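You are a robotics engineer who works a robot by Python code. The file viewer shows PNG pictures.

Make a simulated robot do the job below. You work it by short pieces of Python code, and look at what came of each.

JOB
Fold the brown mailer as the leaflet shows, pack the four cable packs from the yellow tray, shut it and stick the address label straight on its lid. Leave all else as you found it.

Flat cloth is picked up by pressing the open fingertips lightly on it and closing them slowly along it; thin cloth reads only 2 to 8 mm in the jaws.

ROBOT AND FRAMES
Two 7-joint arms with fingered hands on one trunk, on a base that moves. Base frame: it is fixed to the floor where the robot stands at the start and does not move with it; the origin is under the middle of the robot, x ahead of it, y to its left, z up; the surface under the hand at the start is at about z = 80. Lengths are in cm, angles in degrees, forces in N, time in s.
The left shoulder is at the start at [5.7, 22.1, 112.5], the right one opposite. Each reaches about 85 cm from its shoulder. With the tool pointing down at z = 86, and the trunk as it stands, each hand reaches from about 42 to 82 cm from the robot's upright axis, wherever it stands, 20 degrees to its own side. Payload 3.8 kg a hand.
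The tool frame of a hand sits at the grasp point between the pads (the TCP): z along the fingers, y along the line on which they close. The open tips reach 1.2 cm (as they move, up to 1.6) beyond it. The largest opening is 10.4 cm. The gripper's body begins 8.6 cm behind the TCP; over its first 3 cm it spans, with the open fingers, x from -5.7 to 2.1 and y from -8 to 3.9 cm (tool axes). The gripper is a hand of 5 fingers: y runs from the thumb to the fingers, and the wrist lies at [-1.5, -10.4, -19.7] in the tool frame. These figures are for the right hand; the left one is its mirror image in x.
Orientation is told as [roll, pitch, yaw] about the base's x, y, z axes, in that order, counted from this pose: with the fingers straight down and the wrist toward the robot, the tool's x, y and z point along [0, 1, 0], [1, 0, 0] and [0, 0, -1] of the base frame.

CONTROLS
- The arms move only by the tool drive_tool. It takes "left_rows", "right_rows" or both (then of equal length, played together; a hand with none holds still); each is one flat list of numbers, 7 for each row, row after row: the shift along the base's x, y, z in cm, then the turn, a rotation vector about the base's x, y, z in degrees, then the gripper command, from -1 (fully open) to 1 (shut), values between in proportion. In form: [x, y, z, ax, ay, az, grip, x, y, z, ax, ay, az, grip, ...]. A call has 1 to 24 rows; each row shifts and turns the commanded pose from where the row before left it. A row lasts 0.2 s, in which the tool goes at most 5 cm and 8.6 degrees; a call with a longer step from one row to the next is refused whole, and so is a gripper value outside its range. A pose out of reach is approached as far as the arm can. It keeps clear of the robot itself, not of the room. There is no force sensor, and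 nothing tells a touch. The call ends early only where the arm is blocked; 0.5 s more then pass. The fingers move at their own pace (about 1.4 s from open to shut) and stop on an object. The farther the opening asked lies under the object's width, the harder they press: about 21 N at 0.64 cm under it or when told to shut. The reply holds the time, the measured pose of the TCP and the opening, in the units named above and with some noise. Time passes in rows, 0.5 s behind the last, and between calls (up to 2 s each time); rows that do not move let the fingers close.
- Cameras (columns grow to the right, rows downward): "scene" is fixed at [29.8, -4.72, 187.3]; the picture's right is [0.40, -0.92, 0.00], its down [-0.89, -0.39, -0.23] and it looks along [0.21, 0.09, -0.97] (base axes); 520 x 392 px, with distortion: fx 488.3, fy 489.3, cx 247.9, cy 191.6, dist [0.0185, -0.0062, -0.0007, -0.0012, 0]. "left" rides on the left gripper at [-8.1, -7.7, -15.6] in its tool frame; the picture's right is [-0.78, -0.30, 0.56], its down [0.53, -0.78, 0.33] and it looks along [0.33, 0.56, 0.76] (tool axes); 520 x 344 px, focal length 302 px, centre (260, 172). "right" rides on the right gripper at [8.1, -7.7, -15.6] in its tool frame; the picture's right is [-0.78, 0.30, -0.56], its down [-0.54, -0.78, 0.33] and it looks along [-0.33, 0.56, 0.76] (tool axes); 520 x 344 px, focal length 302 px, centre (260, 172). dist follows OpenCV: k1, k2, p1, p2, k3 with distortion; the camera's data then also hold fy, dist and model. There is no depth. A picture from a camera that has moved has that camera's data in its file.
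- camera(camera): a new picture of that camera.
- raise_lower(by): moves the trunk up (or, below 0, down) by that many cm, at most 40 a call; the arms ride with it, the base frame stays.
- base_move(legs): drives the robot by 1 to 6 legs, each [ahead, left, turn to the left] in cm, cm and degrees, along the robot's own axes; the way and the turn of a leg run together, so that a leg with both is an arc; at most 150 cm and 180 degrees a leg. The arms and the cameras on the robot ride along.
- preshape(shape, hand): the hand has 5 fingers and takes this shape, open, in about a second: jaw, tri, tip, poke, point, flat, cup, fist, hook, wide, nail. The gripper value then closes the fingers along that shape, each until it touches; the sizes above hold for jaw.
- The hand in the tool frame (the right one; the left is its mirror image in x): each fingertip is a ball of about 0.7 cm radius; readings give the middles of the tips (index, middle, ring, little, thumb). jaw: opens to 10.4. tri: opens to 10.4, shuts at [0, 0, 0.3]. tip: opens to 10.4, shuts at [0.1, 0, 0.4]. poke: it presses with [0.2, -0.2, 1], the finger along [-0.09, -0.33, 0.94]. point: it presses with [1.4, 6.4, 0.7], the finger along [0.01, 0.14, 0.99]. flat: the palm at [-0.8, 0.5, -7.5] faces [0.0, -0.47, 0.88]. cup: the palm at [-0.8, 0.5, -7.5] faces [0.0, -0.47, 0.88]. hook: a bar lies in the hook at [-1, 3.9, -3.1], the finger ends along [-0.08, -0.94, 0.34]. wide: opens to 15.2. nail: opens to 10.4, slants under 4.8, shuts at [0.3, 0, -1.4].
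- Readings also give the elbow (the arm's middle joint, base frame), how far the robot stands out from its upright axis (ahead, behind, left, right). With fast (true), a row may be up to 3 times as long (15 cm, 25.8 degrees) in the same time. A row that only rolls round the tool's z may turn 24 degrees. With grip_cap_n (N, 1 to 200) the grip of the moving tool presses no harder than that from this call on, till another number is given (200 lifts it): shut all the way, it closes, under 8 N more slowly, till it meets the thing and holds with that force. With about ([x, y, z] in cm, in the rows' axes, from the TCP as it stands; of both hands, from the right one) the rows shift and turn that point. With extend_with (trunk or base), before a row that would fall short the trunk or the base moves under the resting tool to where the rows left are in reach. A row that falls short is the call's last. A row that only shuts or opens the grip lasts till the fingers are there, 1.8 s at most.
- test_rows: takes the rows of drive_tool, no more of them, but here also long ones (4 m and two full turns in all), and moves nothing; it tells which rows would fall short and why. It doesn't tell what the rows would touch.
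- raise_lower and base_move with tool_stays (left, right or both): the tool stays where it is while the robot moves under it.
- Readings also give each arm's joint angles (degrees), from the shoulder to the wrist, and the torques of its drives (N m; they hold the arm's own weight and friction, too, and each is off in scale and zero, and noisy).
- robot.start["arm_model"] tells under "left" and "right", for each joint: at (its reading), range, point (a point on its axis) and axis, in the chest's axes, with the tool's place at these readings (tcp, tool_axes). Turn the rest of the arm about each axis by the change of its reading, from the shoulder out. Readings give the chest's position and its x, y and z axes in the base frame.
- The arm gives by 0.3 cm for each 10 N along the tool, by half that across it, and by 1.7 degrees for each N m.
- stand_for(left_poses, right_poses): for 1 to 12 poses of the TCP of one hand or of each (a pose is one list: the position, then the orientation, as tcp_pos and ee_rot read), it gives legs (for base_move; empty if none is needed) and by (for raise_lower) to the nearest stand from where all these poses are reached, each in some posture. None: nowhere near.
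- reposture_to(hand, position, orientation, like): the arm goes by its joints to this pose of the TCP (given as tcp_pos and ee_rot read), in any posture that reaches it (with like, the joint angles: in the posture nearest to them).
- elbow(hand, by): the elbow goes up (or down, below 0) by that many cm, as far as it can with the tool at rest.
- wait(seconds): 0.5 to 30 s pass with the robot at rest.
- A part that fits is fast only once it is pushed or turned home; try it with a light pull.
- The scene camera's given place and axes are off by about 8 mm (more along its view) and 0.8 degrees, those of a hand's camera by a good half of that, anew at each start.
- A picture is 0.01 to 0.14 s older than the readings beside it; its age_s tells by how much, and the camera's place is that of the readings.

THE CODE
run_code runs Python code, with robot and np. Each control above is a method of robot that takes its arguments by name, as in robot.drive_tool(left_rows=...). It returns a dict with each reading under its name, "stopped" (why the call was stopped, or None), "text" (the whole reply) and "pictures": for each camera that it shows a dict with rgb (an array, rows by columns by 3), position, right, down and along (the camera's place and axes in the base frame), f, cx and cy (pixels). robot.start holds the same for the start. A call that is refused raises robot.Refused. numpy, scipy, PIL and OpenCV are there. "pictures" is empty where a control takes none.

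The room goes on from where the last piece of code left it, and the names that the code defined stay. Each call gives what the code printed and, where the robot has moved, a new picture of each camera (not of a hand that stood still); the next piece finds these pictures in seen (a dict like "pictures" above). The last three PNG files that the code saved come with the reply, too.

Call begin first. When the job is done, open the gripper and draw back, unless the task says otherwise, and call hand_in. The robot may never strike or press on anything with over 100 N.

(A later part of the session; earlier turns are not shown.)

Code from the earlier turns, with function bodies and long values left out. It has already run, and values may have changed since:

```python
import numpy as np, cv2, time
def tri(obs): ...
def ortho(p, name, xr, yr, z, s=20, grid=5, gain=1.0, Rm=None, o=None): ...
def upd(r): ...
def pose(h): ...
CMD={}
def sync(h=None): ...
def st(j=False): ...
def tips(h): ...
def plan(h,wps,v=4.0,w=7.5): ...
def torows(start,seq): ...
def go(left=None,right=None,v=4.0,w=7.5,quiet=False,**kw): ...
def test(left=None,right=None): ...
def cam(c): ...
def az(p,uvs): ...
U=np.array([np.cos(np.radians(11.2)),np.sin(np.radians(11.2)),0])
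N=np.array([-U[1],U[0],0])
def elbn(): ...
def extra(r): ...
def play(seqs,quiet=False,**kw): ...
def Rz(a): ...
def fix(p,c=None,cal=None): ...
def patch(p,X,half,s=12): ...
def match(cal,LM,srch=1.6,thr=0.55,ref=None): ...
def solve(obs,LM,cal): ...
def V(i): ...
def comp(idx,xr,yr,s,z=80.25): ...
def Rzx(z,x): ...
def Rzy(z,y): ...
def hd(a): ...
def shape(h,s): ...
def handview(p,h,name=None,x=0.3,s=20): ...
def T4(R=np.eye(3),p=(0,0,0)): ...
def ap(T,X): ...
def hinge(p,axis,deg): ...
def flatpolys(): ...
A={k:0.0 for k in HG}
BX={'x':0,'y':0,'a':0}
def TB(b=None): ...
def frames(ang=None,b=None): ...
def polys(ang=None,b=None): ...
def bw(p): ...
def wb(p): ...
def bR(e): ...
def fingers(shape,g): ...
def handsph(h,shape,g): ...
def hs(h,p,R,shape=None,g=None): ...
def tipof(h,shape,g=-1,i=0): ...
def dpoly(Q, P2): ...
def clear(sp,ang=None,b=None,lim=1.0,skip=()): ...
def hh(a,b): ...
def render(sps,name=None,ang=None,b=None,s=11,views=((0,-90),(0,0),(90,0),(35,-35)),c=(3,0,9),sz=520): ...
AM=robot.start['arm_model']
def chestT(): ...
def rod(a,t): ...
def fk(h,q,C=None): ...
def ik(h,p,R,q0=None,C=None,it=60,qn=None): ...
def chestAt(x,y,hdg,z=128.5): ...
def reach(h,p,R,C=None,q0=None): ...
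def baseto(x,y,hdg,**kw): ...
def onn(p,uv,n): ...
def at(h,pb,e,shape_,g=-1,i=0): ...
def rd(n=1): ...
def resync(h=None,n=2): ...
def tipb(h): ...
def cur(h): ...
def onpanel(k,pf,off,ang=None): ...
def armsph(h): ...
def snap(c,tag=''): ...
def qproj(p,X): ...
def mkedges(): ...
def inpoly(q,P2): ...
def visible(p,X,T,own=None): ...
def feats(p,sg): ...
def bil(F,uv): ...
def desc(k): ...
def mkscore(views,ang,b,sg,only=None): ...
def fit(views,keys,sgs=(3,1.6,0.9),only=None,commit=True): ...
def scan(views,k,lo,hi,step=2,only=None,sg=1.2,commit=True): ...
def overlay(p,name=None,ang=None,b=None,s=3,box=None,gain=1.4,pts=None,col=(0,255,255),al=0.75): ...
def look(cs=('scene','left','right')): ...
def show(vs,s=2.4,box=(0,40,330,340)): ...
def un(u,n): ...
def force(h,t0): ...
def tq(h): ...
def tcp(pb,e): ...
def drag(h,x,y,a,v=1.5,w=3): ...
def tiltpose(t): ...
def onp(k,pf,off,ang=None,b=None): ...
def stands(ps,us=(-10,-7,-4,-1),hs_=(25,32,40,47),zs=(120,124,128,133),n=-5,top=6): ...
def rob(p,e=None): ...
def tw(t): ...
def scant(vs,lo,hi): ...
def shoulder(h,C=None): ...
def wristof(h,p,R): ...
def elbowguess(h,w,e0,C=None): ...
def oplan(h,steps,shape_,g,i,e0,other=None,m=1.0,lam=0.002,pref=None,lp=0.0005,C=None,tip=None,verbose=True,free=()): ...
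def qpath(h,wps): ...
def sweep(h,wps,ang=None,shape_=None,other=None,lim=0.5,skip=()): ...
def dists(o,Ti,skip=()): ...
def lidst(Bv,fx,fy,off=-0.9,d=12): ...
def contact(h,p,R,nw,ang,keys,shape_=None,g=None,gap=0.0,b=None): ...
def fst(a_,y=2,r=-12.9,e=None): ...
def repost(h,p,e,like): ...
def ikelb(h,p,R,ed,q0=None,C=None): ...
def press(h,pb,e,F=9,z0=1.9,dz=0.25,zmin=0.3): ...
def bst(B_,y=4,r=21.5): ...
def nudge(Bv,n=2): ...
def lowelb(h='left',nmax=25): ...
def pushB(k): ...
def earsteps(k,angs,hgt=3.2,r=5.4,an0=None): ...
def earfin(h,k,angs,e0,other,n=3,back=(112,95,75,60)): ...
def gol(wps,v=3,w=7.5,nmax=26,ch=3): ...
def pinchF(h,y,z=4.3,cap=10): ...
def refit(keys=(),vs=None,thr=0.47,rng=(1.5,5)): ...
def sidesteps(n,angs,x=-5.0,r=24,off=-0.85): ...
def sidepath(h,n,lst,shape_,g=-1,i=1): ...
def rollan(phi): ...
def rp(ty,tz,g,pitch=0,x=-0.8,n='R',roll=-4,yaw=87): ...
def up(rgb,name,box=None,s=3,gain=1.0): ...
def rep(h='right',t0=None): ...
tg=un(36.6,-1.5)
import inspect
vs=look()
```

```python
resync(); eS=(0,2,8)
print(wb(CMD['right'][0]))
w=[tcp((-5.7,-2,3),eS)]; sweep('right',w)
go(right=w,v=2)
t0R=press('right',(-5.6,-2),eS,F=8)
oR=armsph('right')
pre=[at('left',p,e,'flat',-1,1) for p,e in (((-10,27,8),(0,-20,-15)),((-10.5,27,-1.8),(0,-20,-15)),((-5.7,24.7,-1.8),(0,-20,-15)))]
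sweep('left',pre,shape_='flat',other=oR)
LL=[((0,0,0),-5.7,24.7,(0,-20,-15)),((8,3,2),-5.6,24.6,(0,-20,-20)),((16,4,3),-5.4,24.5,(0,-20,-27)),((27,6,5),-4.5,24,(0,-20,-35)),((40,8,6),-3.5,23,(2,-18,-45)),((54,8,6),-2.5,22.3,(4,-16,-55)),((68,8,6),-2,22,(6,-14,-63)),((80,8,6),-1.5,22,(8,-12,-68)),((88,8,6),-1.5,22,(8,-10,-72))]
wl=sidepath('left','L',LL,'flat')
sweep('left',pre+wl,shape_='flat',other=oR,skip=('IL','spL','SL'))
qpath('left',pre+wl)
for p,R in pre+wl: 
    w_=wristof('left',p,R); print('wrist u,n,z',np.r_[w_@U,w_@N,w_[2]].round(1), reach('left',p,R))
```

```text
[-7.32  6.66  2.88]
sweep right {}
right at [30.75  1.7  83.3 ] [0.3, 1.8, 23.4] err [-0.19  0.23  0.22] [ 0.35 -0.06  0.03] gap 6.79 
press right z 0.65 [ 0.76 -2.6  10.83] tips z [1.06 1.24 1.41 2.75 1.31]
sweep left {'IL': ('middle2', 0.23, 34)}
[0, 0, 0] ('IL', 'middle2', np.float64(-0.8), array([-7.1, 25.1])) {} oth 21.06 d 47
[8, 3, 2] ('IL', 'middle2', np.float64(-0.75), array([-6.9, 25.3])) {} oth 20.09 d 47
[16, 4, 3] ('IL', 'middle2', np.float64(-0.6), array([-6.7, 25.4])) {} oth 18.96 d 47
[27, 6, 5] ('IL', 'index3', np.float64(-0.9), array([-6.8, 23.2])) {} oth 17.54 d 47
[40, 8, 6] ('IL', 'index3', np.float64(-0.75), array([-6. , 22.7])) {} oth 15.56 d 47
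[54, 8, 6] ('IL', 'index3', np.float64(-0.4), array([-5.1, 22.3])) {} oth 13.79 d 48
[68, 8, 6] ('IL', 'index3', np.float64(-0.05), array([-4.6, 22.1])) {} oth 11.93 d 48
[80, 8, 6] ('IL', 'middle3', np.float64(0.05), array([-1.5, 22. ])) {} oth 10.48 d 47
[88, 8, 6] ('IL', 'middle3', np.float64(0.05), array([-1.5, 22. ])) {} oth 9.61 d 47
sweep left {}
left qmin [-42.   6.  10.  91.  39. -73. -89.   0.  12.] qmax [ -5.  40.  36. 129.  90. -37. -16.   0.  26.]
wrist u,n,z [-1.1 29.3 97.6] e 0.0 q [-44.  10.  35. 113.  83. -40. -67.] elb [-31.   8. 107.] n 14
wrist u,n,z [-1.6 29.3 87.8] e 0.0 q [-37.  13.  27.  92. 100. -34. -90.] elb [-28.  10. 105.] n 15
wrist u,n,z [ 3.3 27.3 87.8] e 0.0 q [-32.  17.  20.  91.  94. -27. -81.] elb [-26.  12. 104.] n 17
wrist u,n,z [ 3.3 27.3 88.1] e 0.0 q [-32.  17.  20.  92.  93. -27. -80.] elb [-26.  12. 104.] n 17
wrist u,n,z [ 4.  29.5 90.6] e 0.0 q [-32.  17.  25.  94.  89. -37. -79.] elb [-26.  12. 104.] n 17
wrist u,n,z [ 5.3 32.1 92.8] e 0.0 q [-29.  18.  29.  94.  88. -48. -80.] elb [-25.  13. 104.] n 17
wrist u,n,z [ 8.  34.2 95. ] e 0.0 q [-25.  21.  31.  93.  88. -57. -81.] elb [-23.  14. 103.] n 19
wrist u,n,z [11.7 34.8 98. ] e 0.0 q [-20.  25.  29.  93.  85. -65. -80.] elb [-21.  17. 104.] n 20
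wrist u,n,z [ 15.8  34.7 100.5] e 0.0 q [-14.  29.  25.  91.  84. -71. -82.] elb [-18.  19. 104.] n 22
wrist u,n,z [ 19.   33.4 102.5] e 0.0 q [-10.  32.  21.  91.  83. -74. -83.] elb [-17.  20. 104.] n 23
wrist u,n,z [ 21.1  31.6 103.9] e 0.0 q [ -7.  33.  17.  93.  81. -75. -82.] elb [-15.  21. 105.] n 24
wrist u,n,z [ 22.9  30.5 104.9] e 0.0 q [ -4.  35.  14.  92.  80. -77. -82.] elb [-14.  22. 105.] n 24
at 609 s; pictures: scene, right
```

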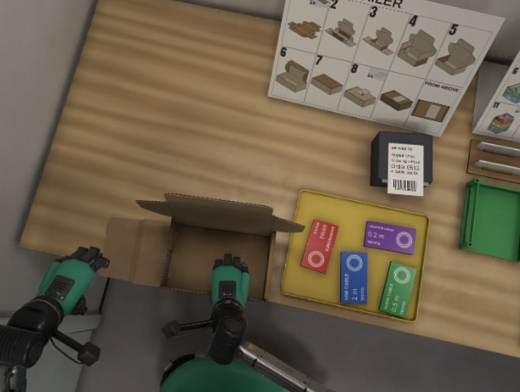

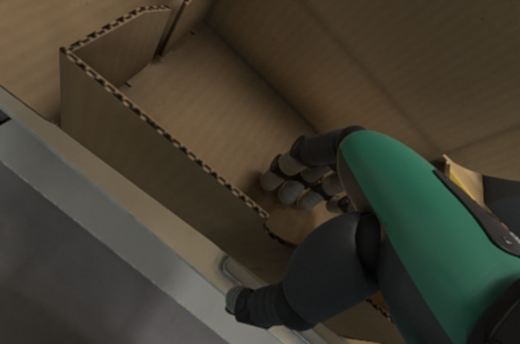

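```python
print(np.array(AM['left']['range']))
LL=[((0,0,0),-5.7,24.7,(0,-20,-15)),((8,3,2),-5.6,24.6,(0,-20,-17)),((16,4,3),-5.4,24.5,(0,-20,-21)),((27,6,5),-4.5,24,(0,-20,-28)),((40,8,6),-3.5,23,(2,-18,-38)),((54,8,6),-2.5,22.3,(4,-16,-50)),((68,8,6),-2,22,(6,-14,-61)),((80,8,6),-1.5,22,(8,-12,-68)),((88,8,6),-1.5,22,(8,-10,-72))]
wl=sidepath('left','L',LL,'flat')
for p,R in wl: 
    w_=wristof('left',p,R); print('wrist u,n,z',np.r_[w_@U,w_@N,w_[2]].round(1))
# first move back and up a bit, then shape
p,R=CMD['left']; print(wb(p))
gol([(pre[0][0]+np.array([0,0,4]),pre[0][1])])
shape('left','flat')
gol(pre[:2]); print(tipb('left'))
vs=look(); show(vs)
```

```text
[[ -66.  170.]
 [ -23.  147.]
 [-147.  147.]
 [   2.  144.]
 [-164.  164.]
 [-115.  115.]
 [-172.  172.]]
[0, 0, 0] ('IL', 'middle2', np.float64(-0.8), array([-7.1, 25.1])) {} oth 21.06 d 47
[8, 3, 2] ('IL', 'middle2', np.float64(-0.75), array([-7. , 25.2])) {} oth 19.84 d 46
[16, 4, 3] ('IL', 'middle2', np.float64(-0.65), array([-6.7, 25.3])) {} oth 18.44 d 45
[27, 6, 5] ('IL', 'index3', np.float64(-1.05), array([-6.7, 23. ])) {} oth 16.96 d 45
[40, 8, 6] ('IL', 'index3', np.float64(-1.0), array([-5.9, 22.5])) {} oth 15.03 d 45
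[54, 8, 6] ('IL', 'index3', np.float64(-0.6), array([-5. , 22.2])) {} oth 13.4 d 46
[68, 8, 6] ('IL', 'index3', np.float64(-0.15), array([-4.6, 22.1])) {} oth 11.78 d 47
[80, 8, 6] ('IL', 'middle3', np.float64(0.05), array([-1.5, 22. ])) {} oth 10.48 d 47
[88, 8, 6] ('IL', 'middle3', np.float64(0.05), array([-1.5, 22. ])) {} oth 9.61 d 47
wrist u,n,z [ 3.3 27.3 88.1]
wrist u,n,z [ 3.6 28.2 90.6]
wrist u,n,z [ 4.4 29.6 92.7]
wrist u,n,z [ 6.5 31.5 94.9]
wrist u,n,z [ 9.8 32.5 97.9]
wrist u,n,z [ 14.2  33.4 100.4]
wrist u,n,z [ 18.3  33.  102.5]
wrist u,n,z [ 21.1  31.6 103.9]
wrist u,n,z [ 22.9  30.5 104.9]
[-8.78 21.72 16.1 ]
left at [-19.4   28.24   6.69] err [-0.03 -0.13  0.11] elbn 15.2 max 15.2
left at [-19.73  28.41  -7.27] err [ 0.09  0.09 -0.05] elbn 14.2 max 14.9
[[-12.14  25.14  -1.7 ]
 [-10.46  27.02  -1.81]
 [-10.89  29.42  -1.69]
 [-12.81  32.26  -1.63]
 [-17.31  23.54  -0.96]]
at 615 s; pictures: scene, left, a.png, b.png, c.png
```

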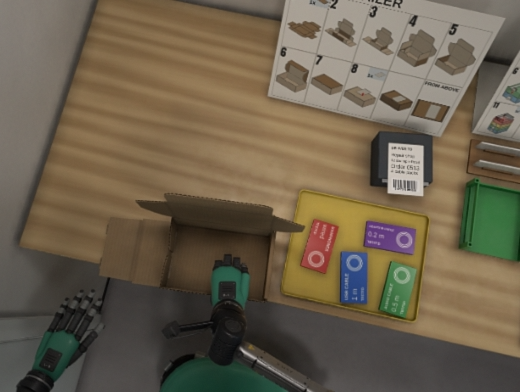

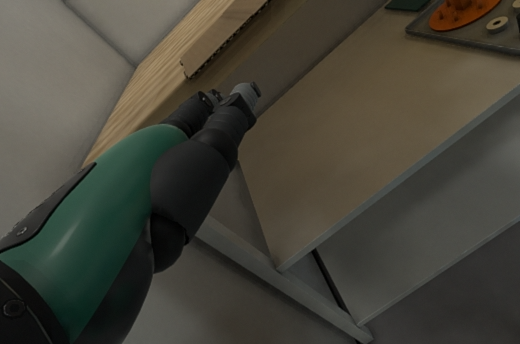

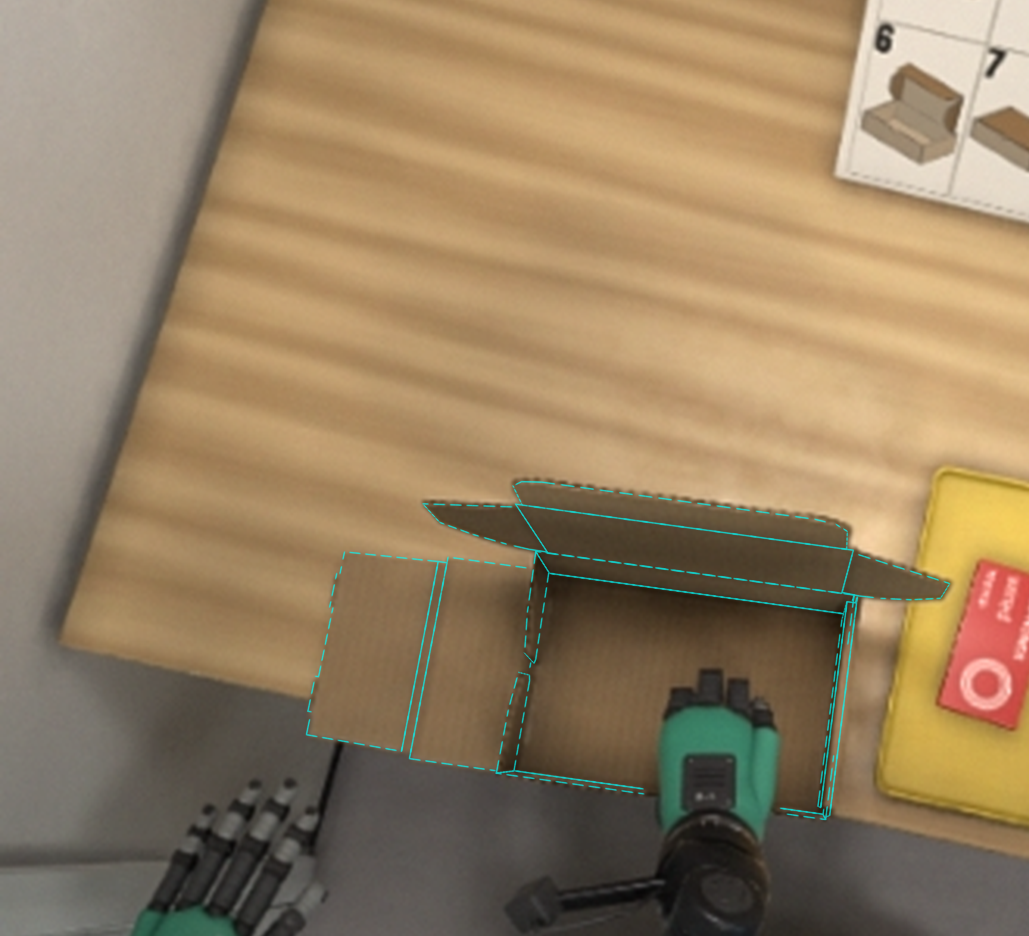

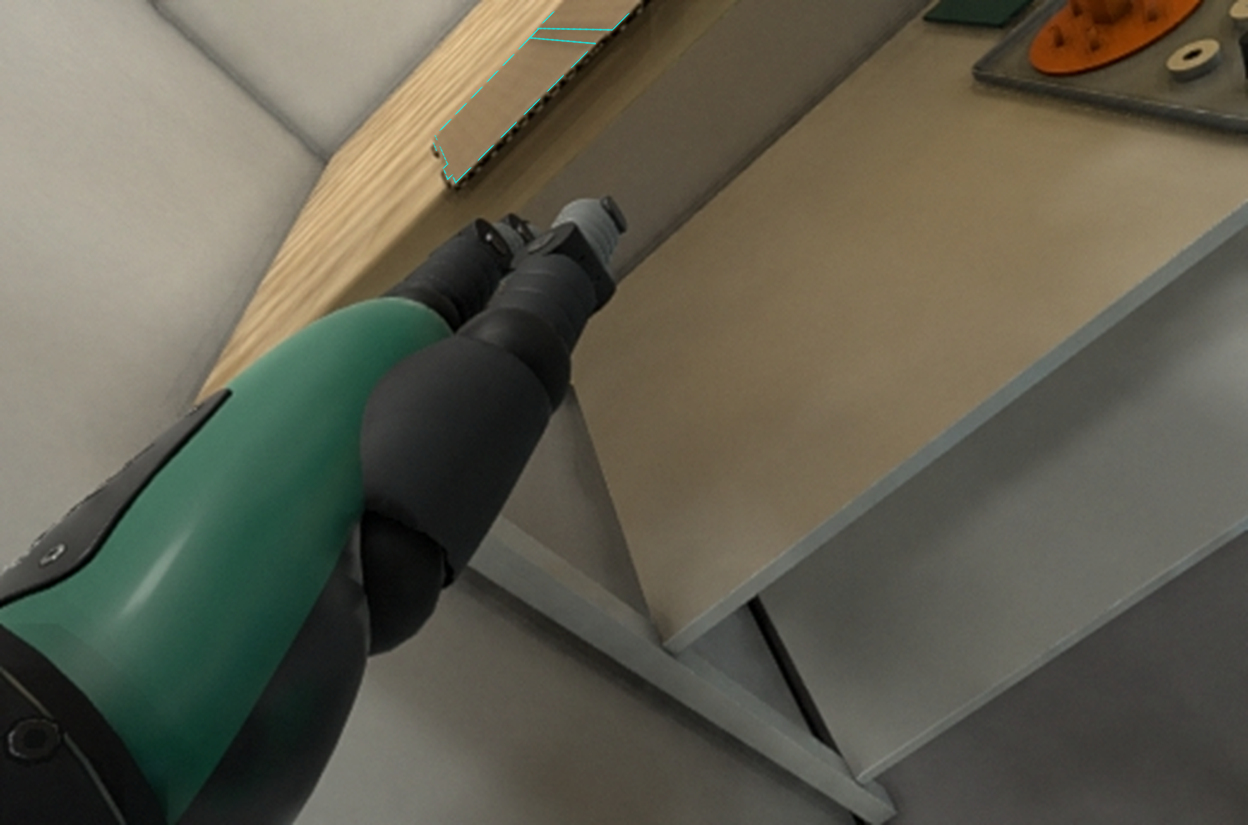

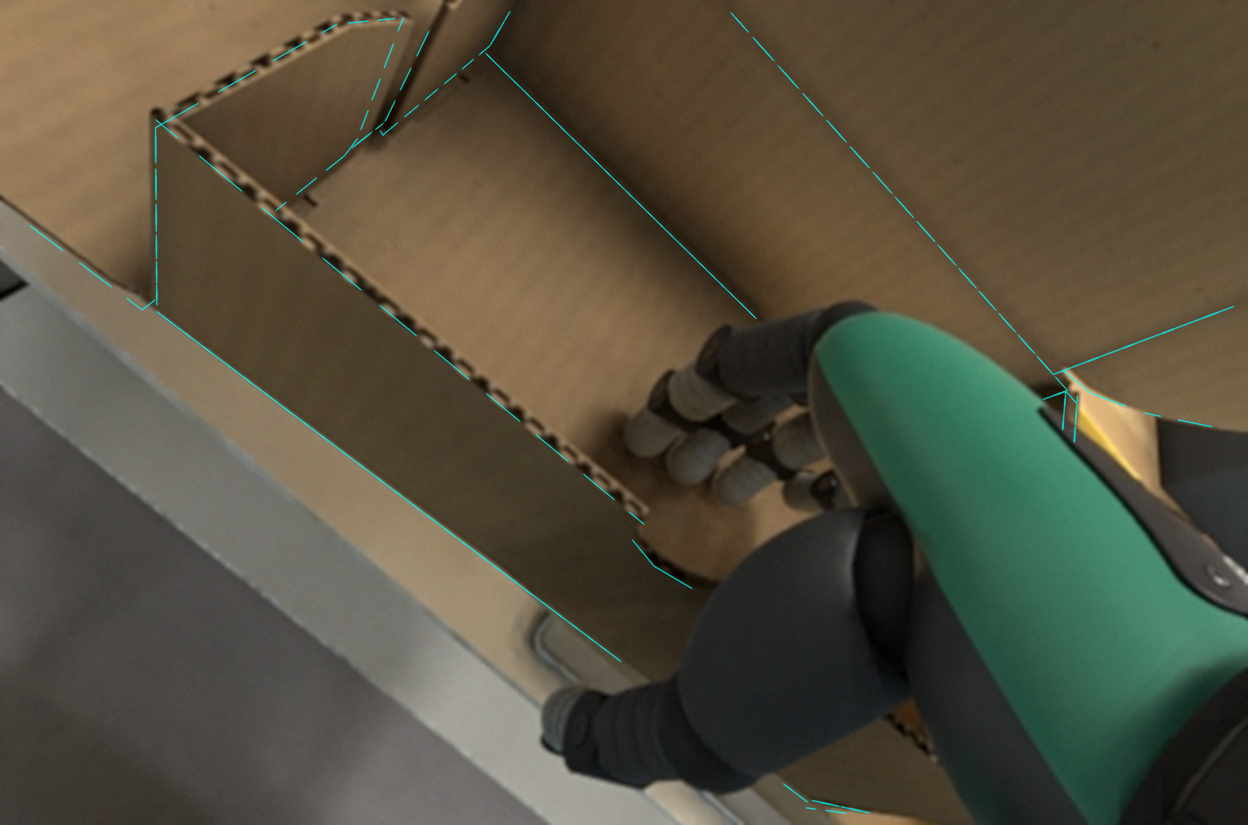

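```python
gol(pre[2:],v=1.5); print(tipb('left'))
gol(wl[:3],v=1.5,w=4); print(tipb('left'))
A.update(SL=16,spL=4,IL=3)
vs=look(); fit(vs,['SL','spL','IL'],sgs=(2,1.2)); show(vs)
```

```text
left at [-15.19  26.1   -7.46] err [-0.16  0.   -0.24] elbn 15.5 max 15.5
[[ -7.59  22.81  -1.91]
 [ -5.92  24.7   -2.01]
 [ -6.34  27.1   -1.89]
 [ -8.22  29.93  -1.76]
 [-12.76  21.22  -1.16]]
left at [-14.48  26.77  -2.49] err [ 0.04  0.13 -0.17] elbn 18.5 max 18.5
[[ -7.25  22.73   3.06]
 [ -5.46  24.49   2.79]
 [ -5.55  26.85   3.05]
 [ -7.11  29.78   3.11]
 [-12.56  21.69   3.83]]
fit 0.570 {'SL': 12.74, 'spL': -4.49, 'IL': 15.63}
at 619 s; pictures: scene, left, a.png, b.png, c.png
```

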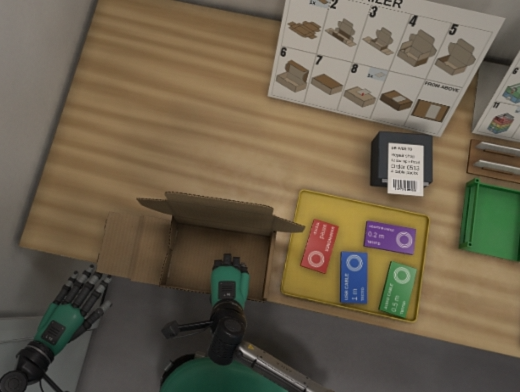

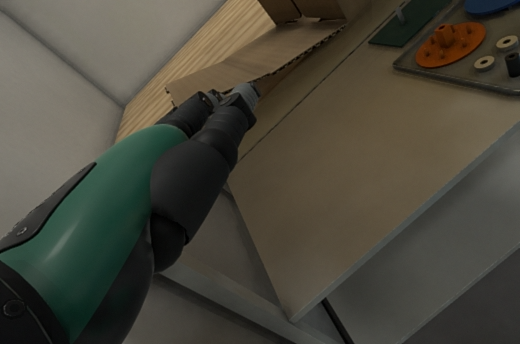

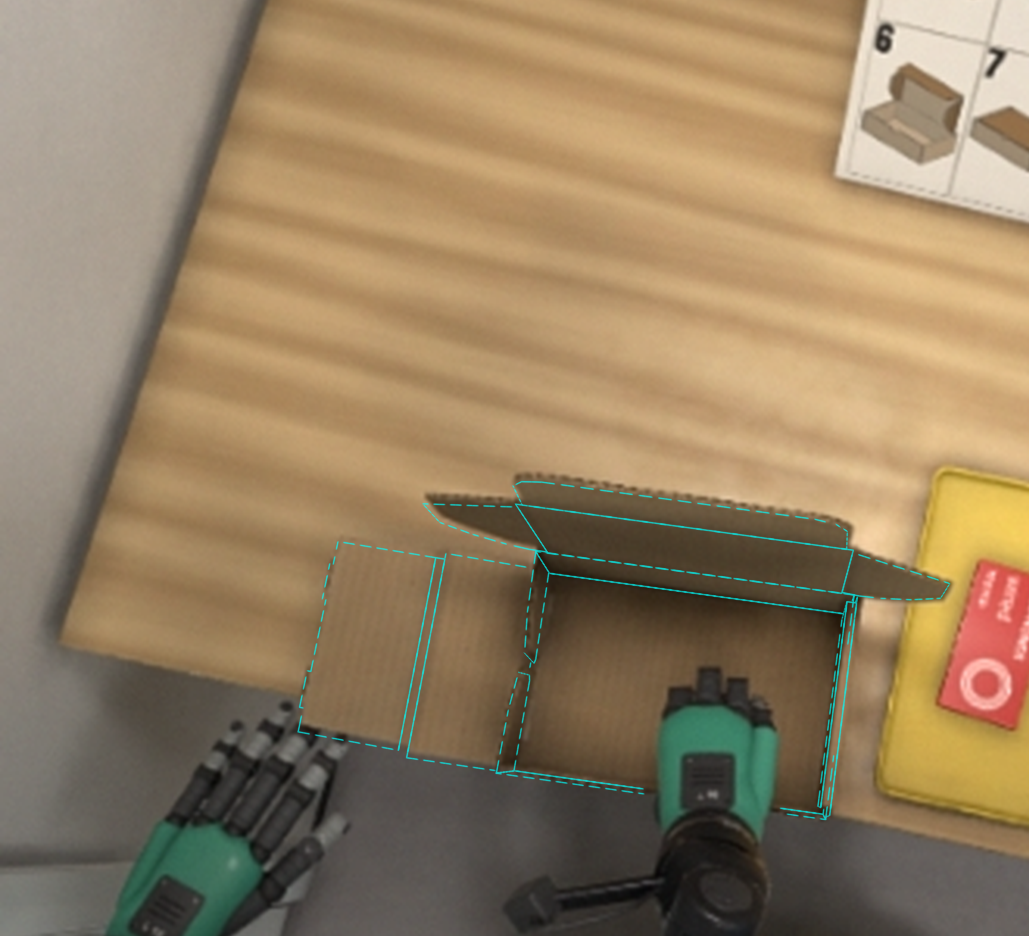

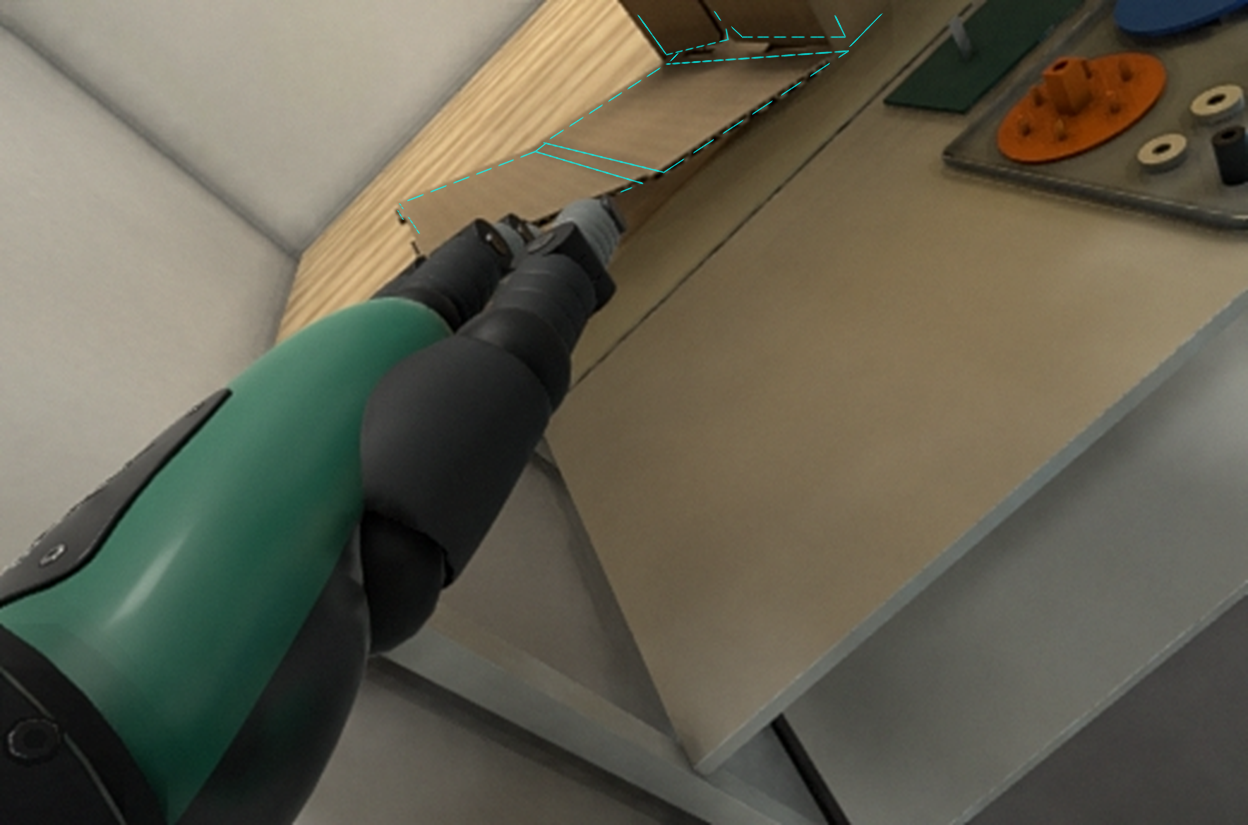

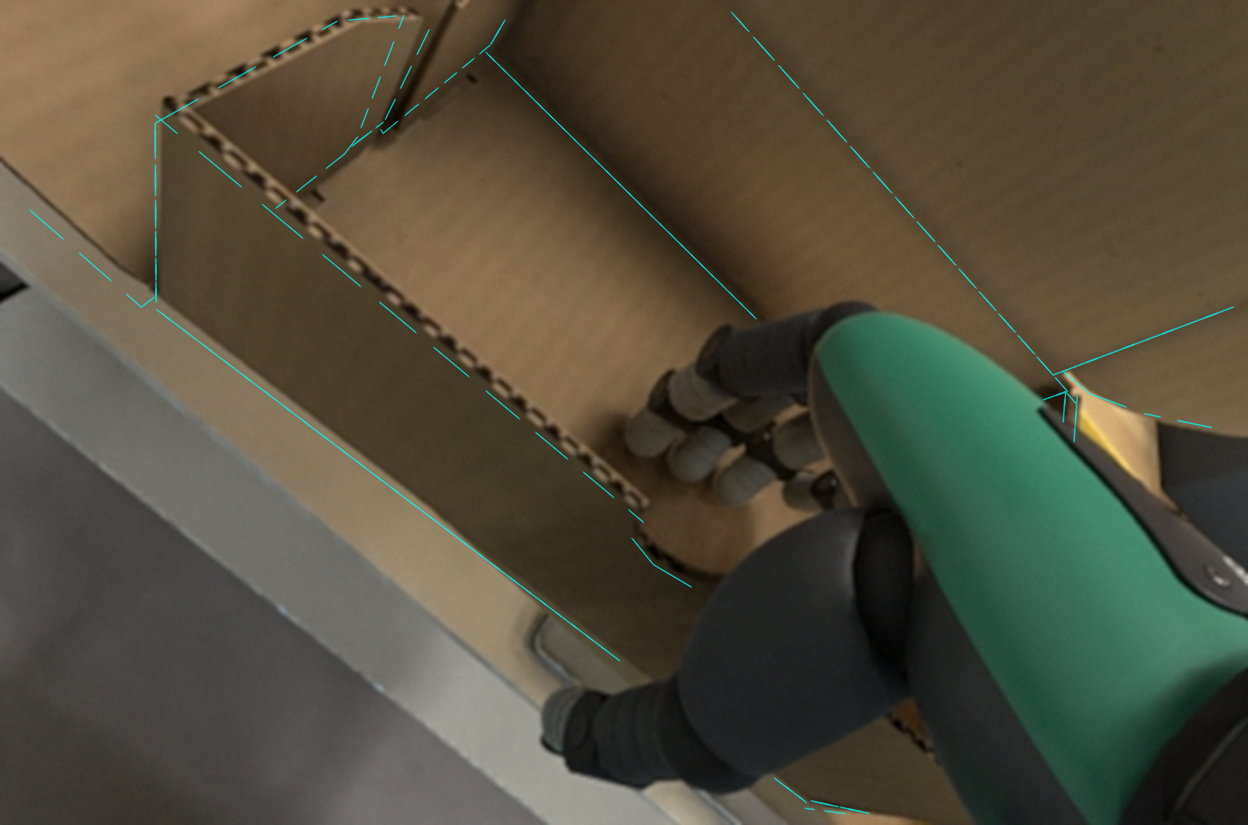

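```python
print(force('right',t0R))
gol(wl[3:6],v=1.5,w=4); print(tipb('left'))
A.update(SL=52,spL=8,IL=8)
vs=look(); fit(vs,['x','y','a','SL','spL','IL'],sgs=(2,1.2)); show(vs); print(force('right',t0R))
```

```text
[ 0.41 -0.74 11.06]
left at [-9.28 25.1   4.01] err [ 0.2   0.04 -0.19] elbn 25.9 max 25.9
[[ -4.8   17.6    9.06]
 [ -2.53  18.39   8.86]
 [ -1.4   20.49   9.21]
 [ -1.33  23.85   9.77]
 [-10.02  19.16   9.81]]
fit 0.617 {'x': 36.74, 'y': 4.95, 'a': 9.66, 'SL': 49.35, 'spL': 50.9, 'IL': -34.63}
[ 3.67  0.28 10.6 ]
at 622 s; pictures: scene, left, a.png, b.png, c.png
```

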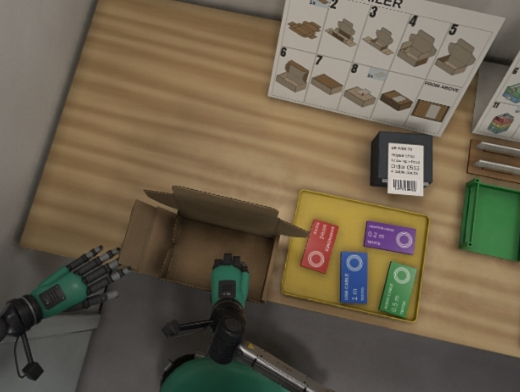

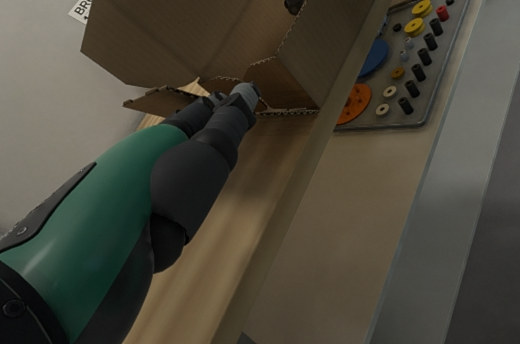

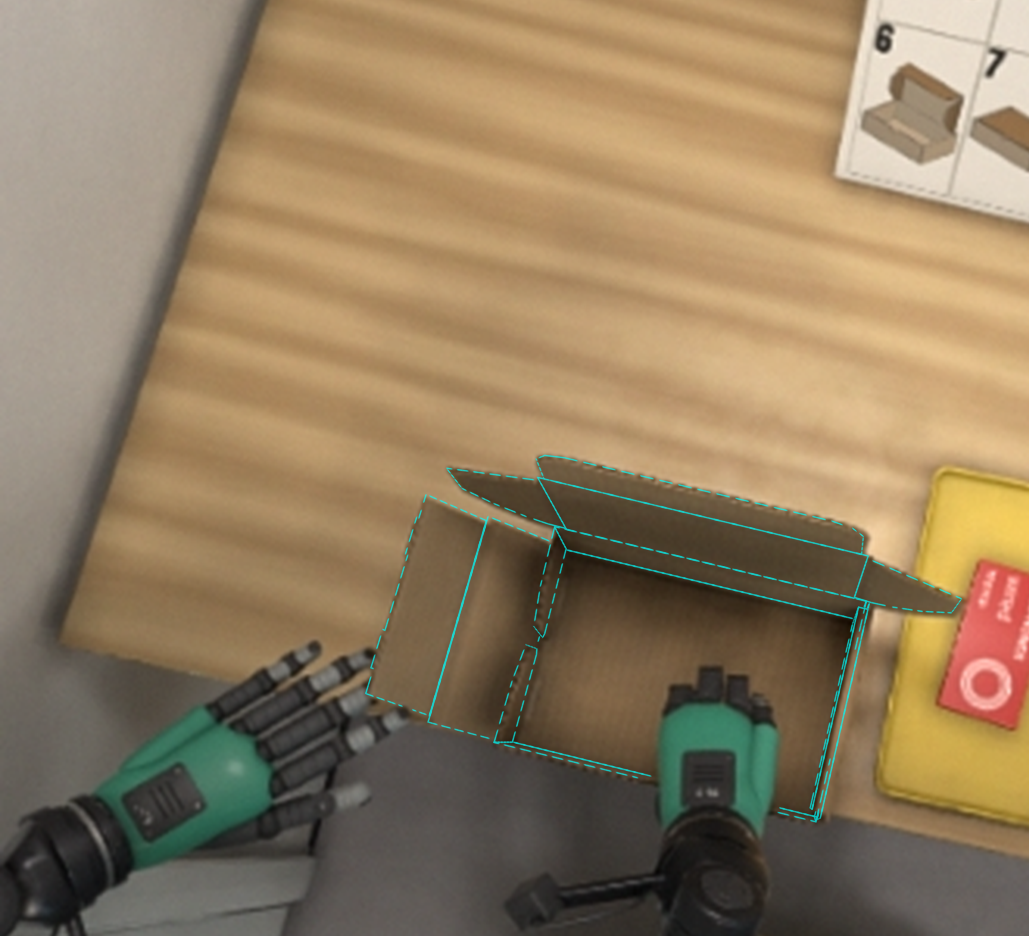

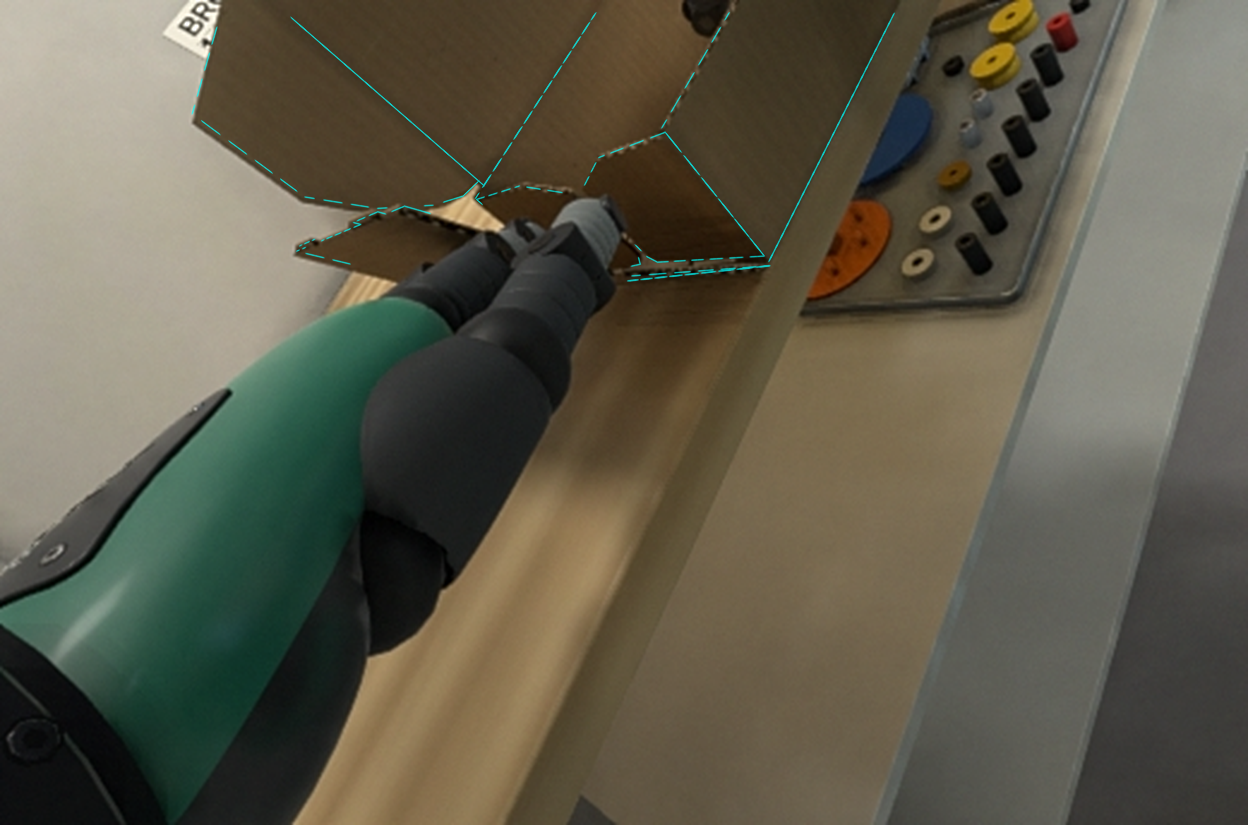

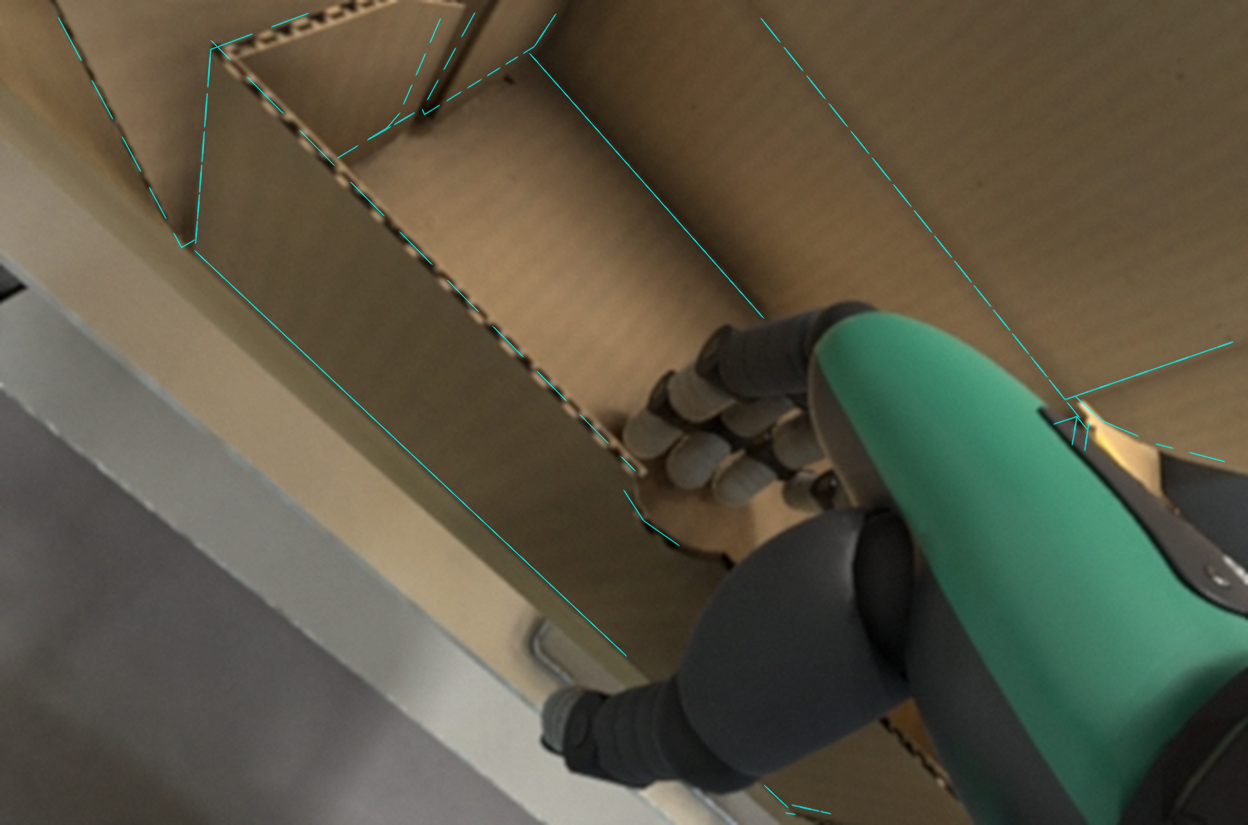

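```python
A.update(spL=10,IL=7)
LL=[((54,8,6),-1.8,22.0,(4,-16,-52)),((68,8,6),-1.2,21.8,(6,-14,-61)),((80,8,6),-1.0,21.8,(8,-12,-68)),((88,8,6),-1.0,21.8,(8,-10,-72)),((89.5,16,12),-0.8,22.3,(8,-10,-73))]
wl=sidepath('left','L',LL,'flat')
for p,R in wl: 
    w_=wristof('left',p,R); print('wrist u,n,z',np.r_[w_@U,w_@N,w_[2]].round(1))
gol(wl[:4],v=1.5,w=4); print(tipb('left'))
A.update(SL=86,spL=10,IL=8)
vs=look(); fit(vs,['x','y','a','SL','IL'],sgs=(2,1.2)); show(vs); print(force('right',t0R))
```

```text
[54, 8, 6] ('IL', 'index3', np.float64(-0.55), array([-4.4, 22. ])) {} oth 15.33 d 51
[68, 8, 6] ('IL', 'index3', np.float64(-0.15), array([-3.8, 21.9])) {} oth 13.73 d 51
[80, 8, 6] ('IL', 'middle3', np.float64(0.05), array([-1. , 21.8])) {} oth 12.24 d 51
[88, 8, 6] ('IL', 'middle3', np.float64(0.05), array([-1. , 21.8])) {} oth 10.84 d 51
[89.5, 16, 12] ('IL', 'middle3', np.float64(0.05), array([-0.8, 22.3])) {} oth 9.67 d 51
wrist u,n,z [ 20.1  35.6 100.1]
wrist u,n,z [ 23.5  34.4 102.3]
wrist u,n,z [ 25.9  32.8 103.7]
wrist u,n,z [ 27.6  31.6 104.7]
wrist u,n,z [ 28.1  30.4 105.1]
left at [-5.01 20.99  6.88] err [-0.08  0.01 -0.14] elbn 23.5 max 26.7
[[-3.59 12.1  10.46]
 [-1.13 11.66 10.62]
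 [ 0.49 13.26 11.41]
 [ 1.73 16.19 12.32]
 [-7.97 15.01 11.86]]
fit 0.446 {'x': 37.7, 'y': 4.23, 'a': 2.37, 'SL': 104.71, 'IL': 23.82}
[ 2.95 -0.33 11.52]
at 629 s; pictures: scene, left, a.png, b.png, c.png
```

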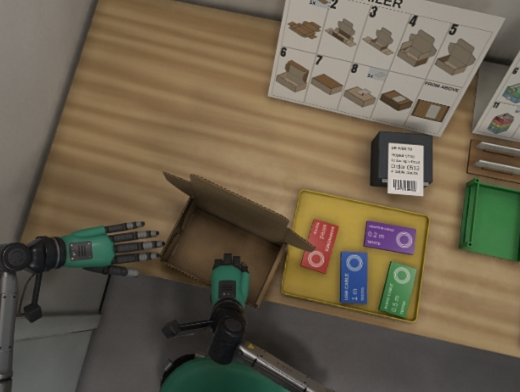

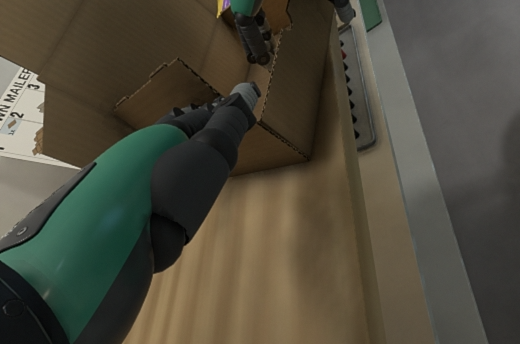

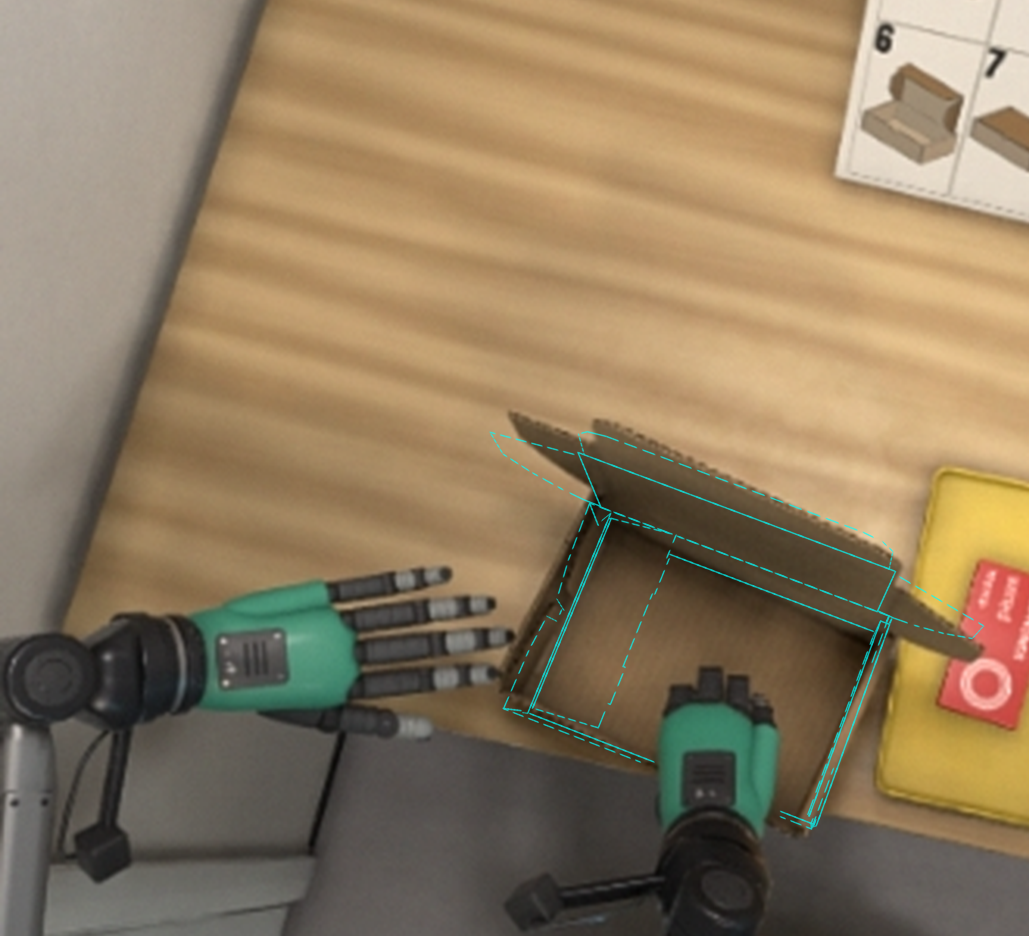

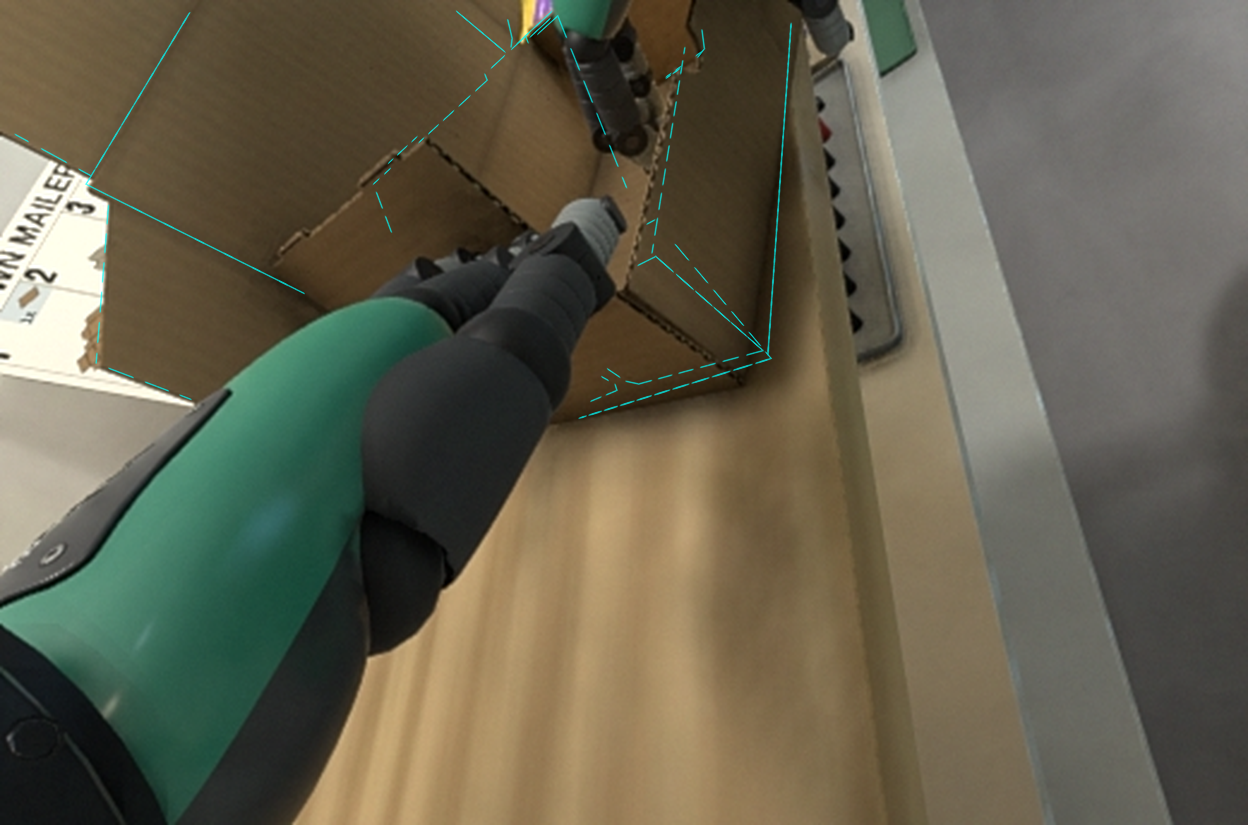

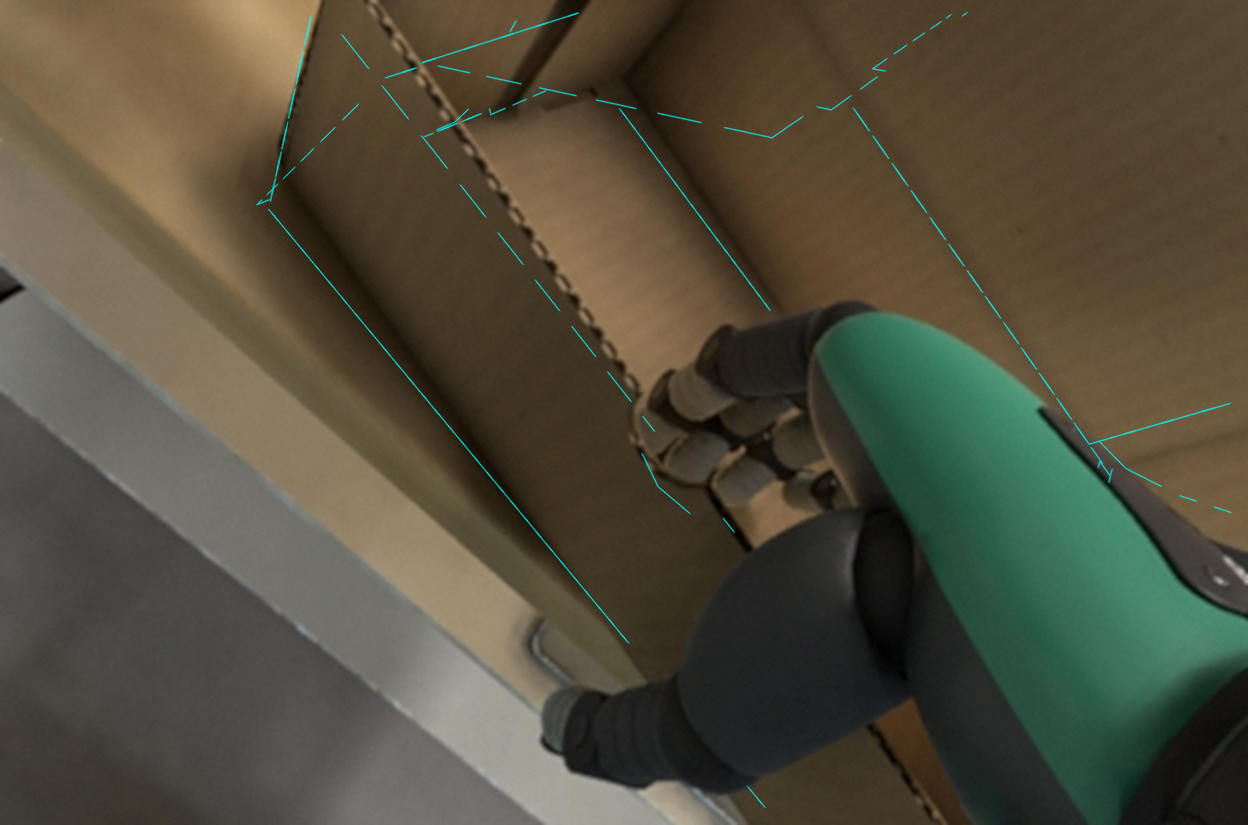

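```python
A.update(SL=80,spL=10,IL=8); BX.update(x=38.3,y=4.4,a=-3)
fit(vs,['x','y','a'],sgs=(3,2,1.2)); scan(vs,'SL',50,100); fit(vs,['x','y','a','SL','IL'],sgs=(1.6,1.0))
BX['r']=0.0
a_,b_=None,None
show(vs)
print(tipb('right'),tipb('left'))
for c in ((7.3,-11.3),(-7.3,-11.3),(7.3,11.3),(-7.3,11.3)):
    p=bw(c+(0,)); print(c,p@U,p@N)
```

```text
fit 0.565 {'x': 37.89, 'y': 4.46, 'a': -2.79}
scan SL [(88.0, 0.73), (56.0, 0.3), (72.0, 0.29)]
fit 0.613 {'x': 37.9, 'y': 4.46, 'a': -2.48, 'SL': 89.61, 'IL': 2.18}
[[ -3.05  -0.7    1.05]
 [ -2.32  -2.21   0.97]
 [ -1.6   -3.63   1.29]
 [ -0.7   -4.87   2.64]
 [-10.22  -4.72   1.16]] [[ -7.22  11.51  10.46]
 [ -4.73  11.6   10.62]
 [ -3.49  13.51  11.41]
 [ -2.89  16.64  12.32]
 [-12.12  13.43  11.86]]
(7.3, -11.3) 42.460678431682844 -15.694065615259996
(-7.3, -11.3) 28.275127947112644 -12.240059615017651
(7.3, 11.3) 47.80729045945524 6.264389244417167
(-7.3, 11.3) 33.62173997488504 9.718395244659511
at 629 s; pictures: a.png, b.png, c.png
```

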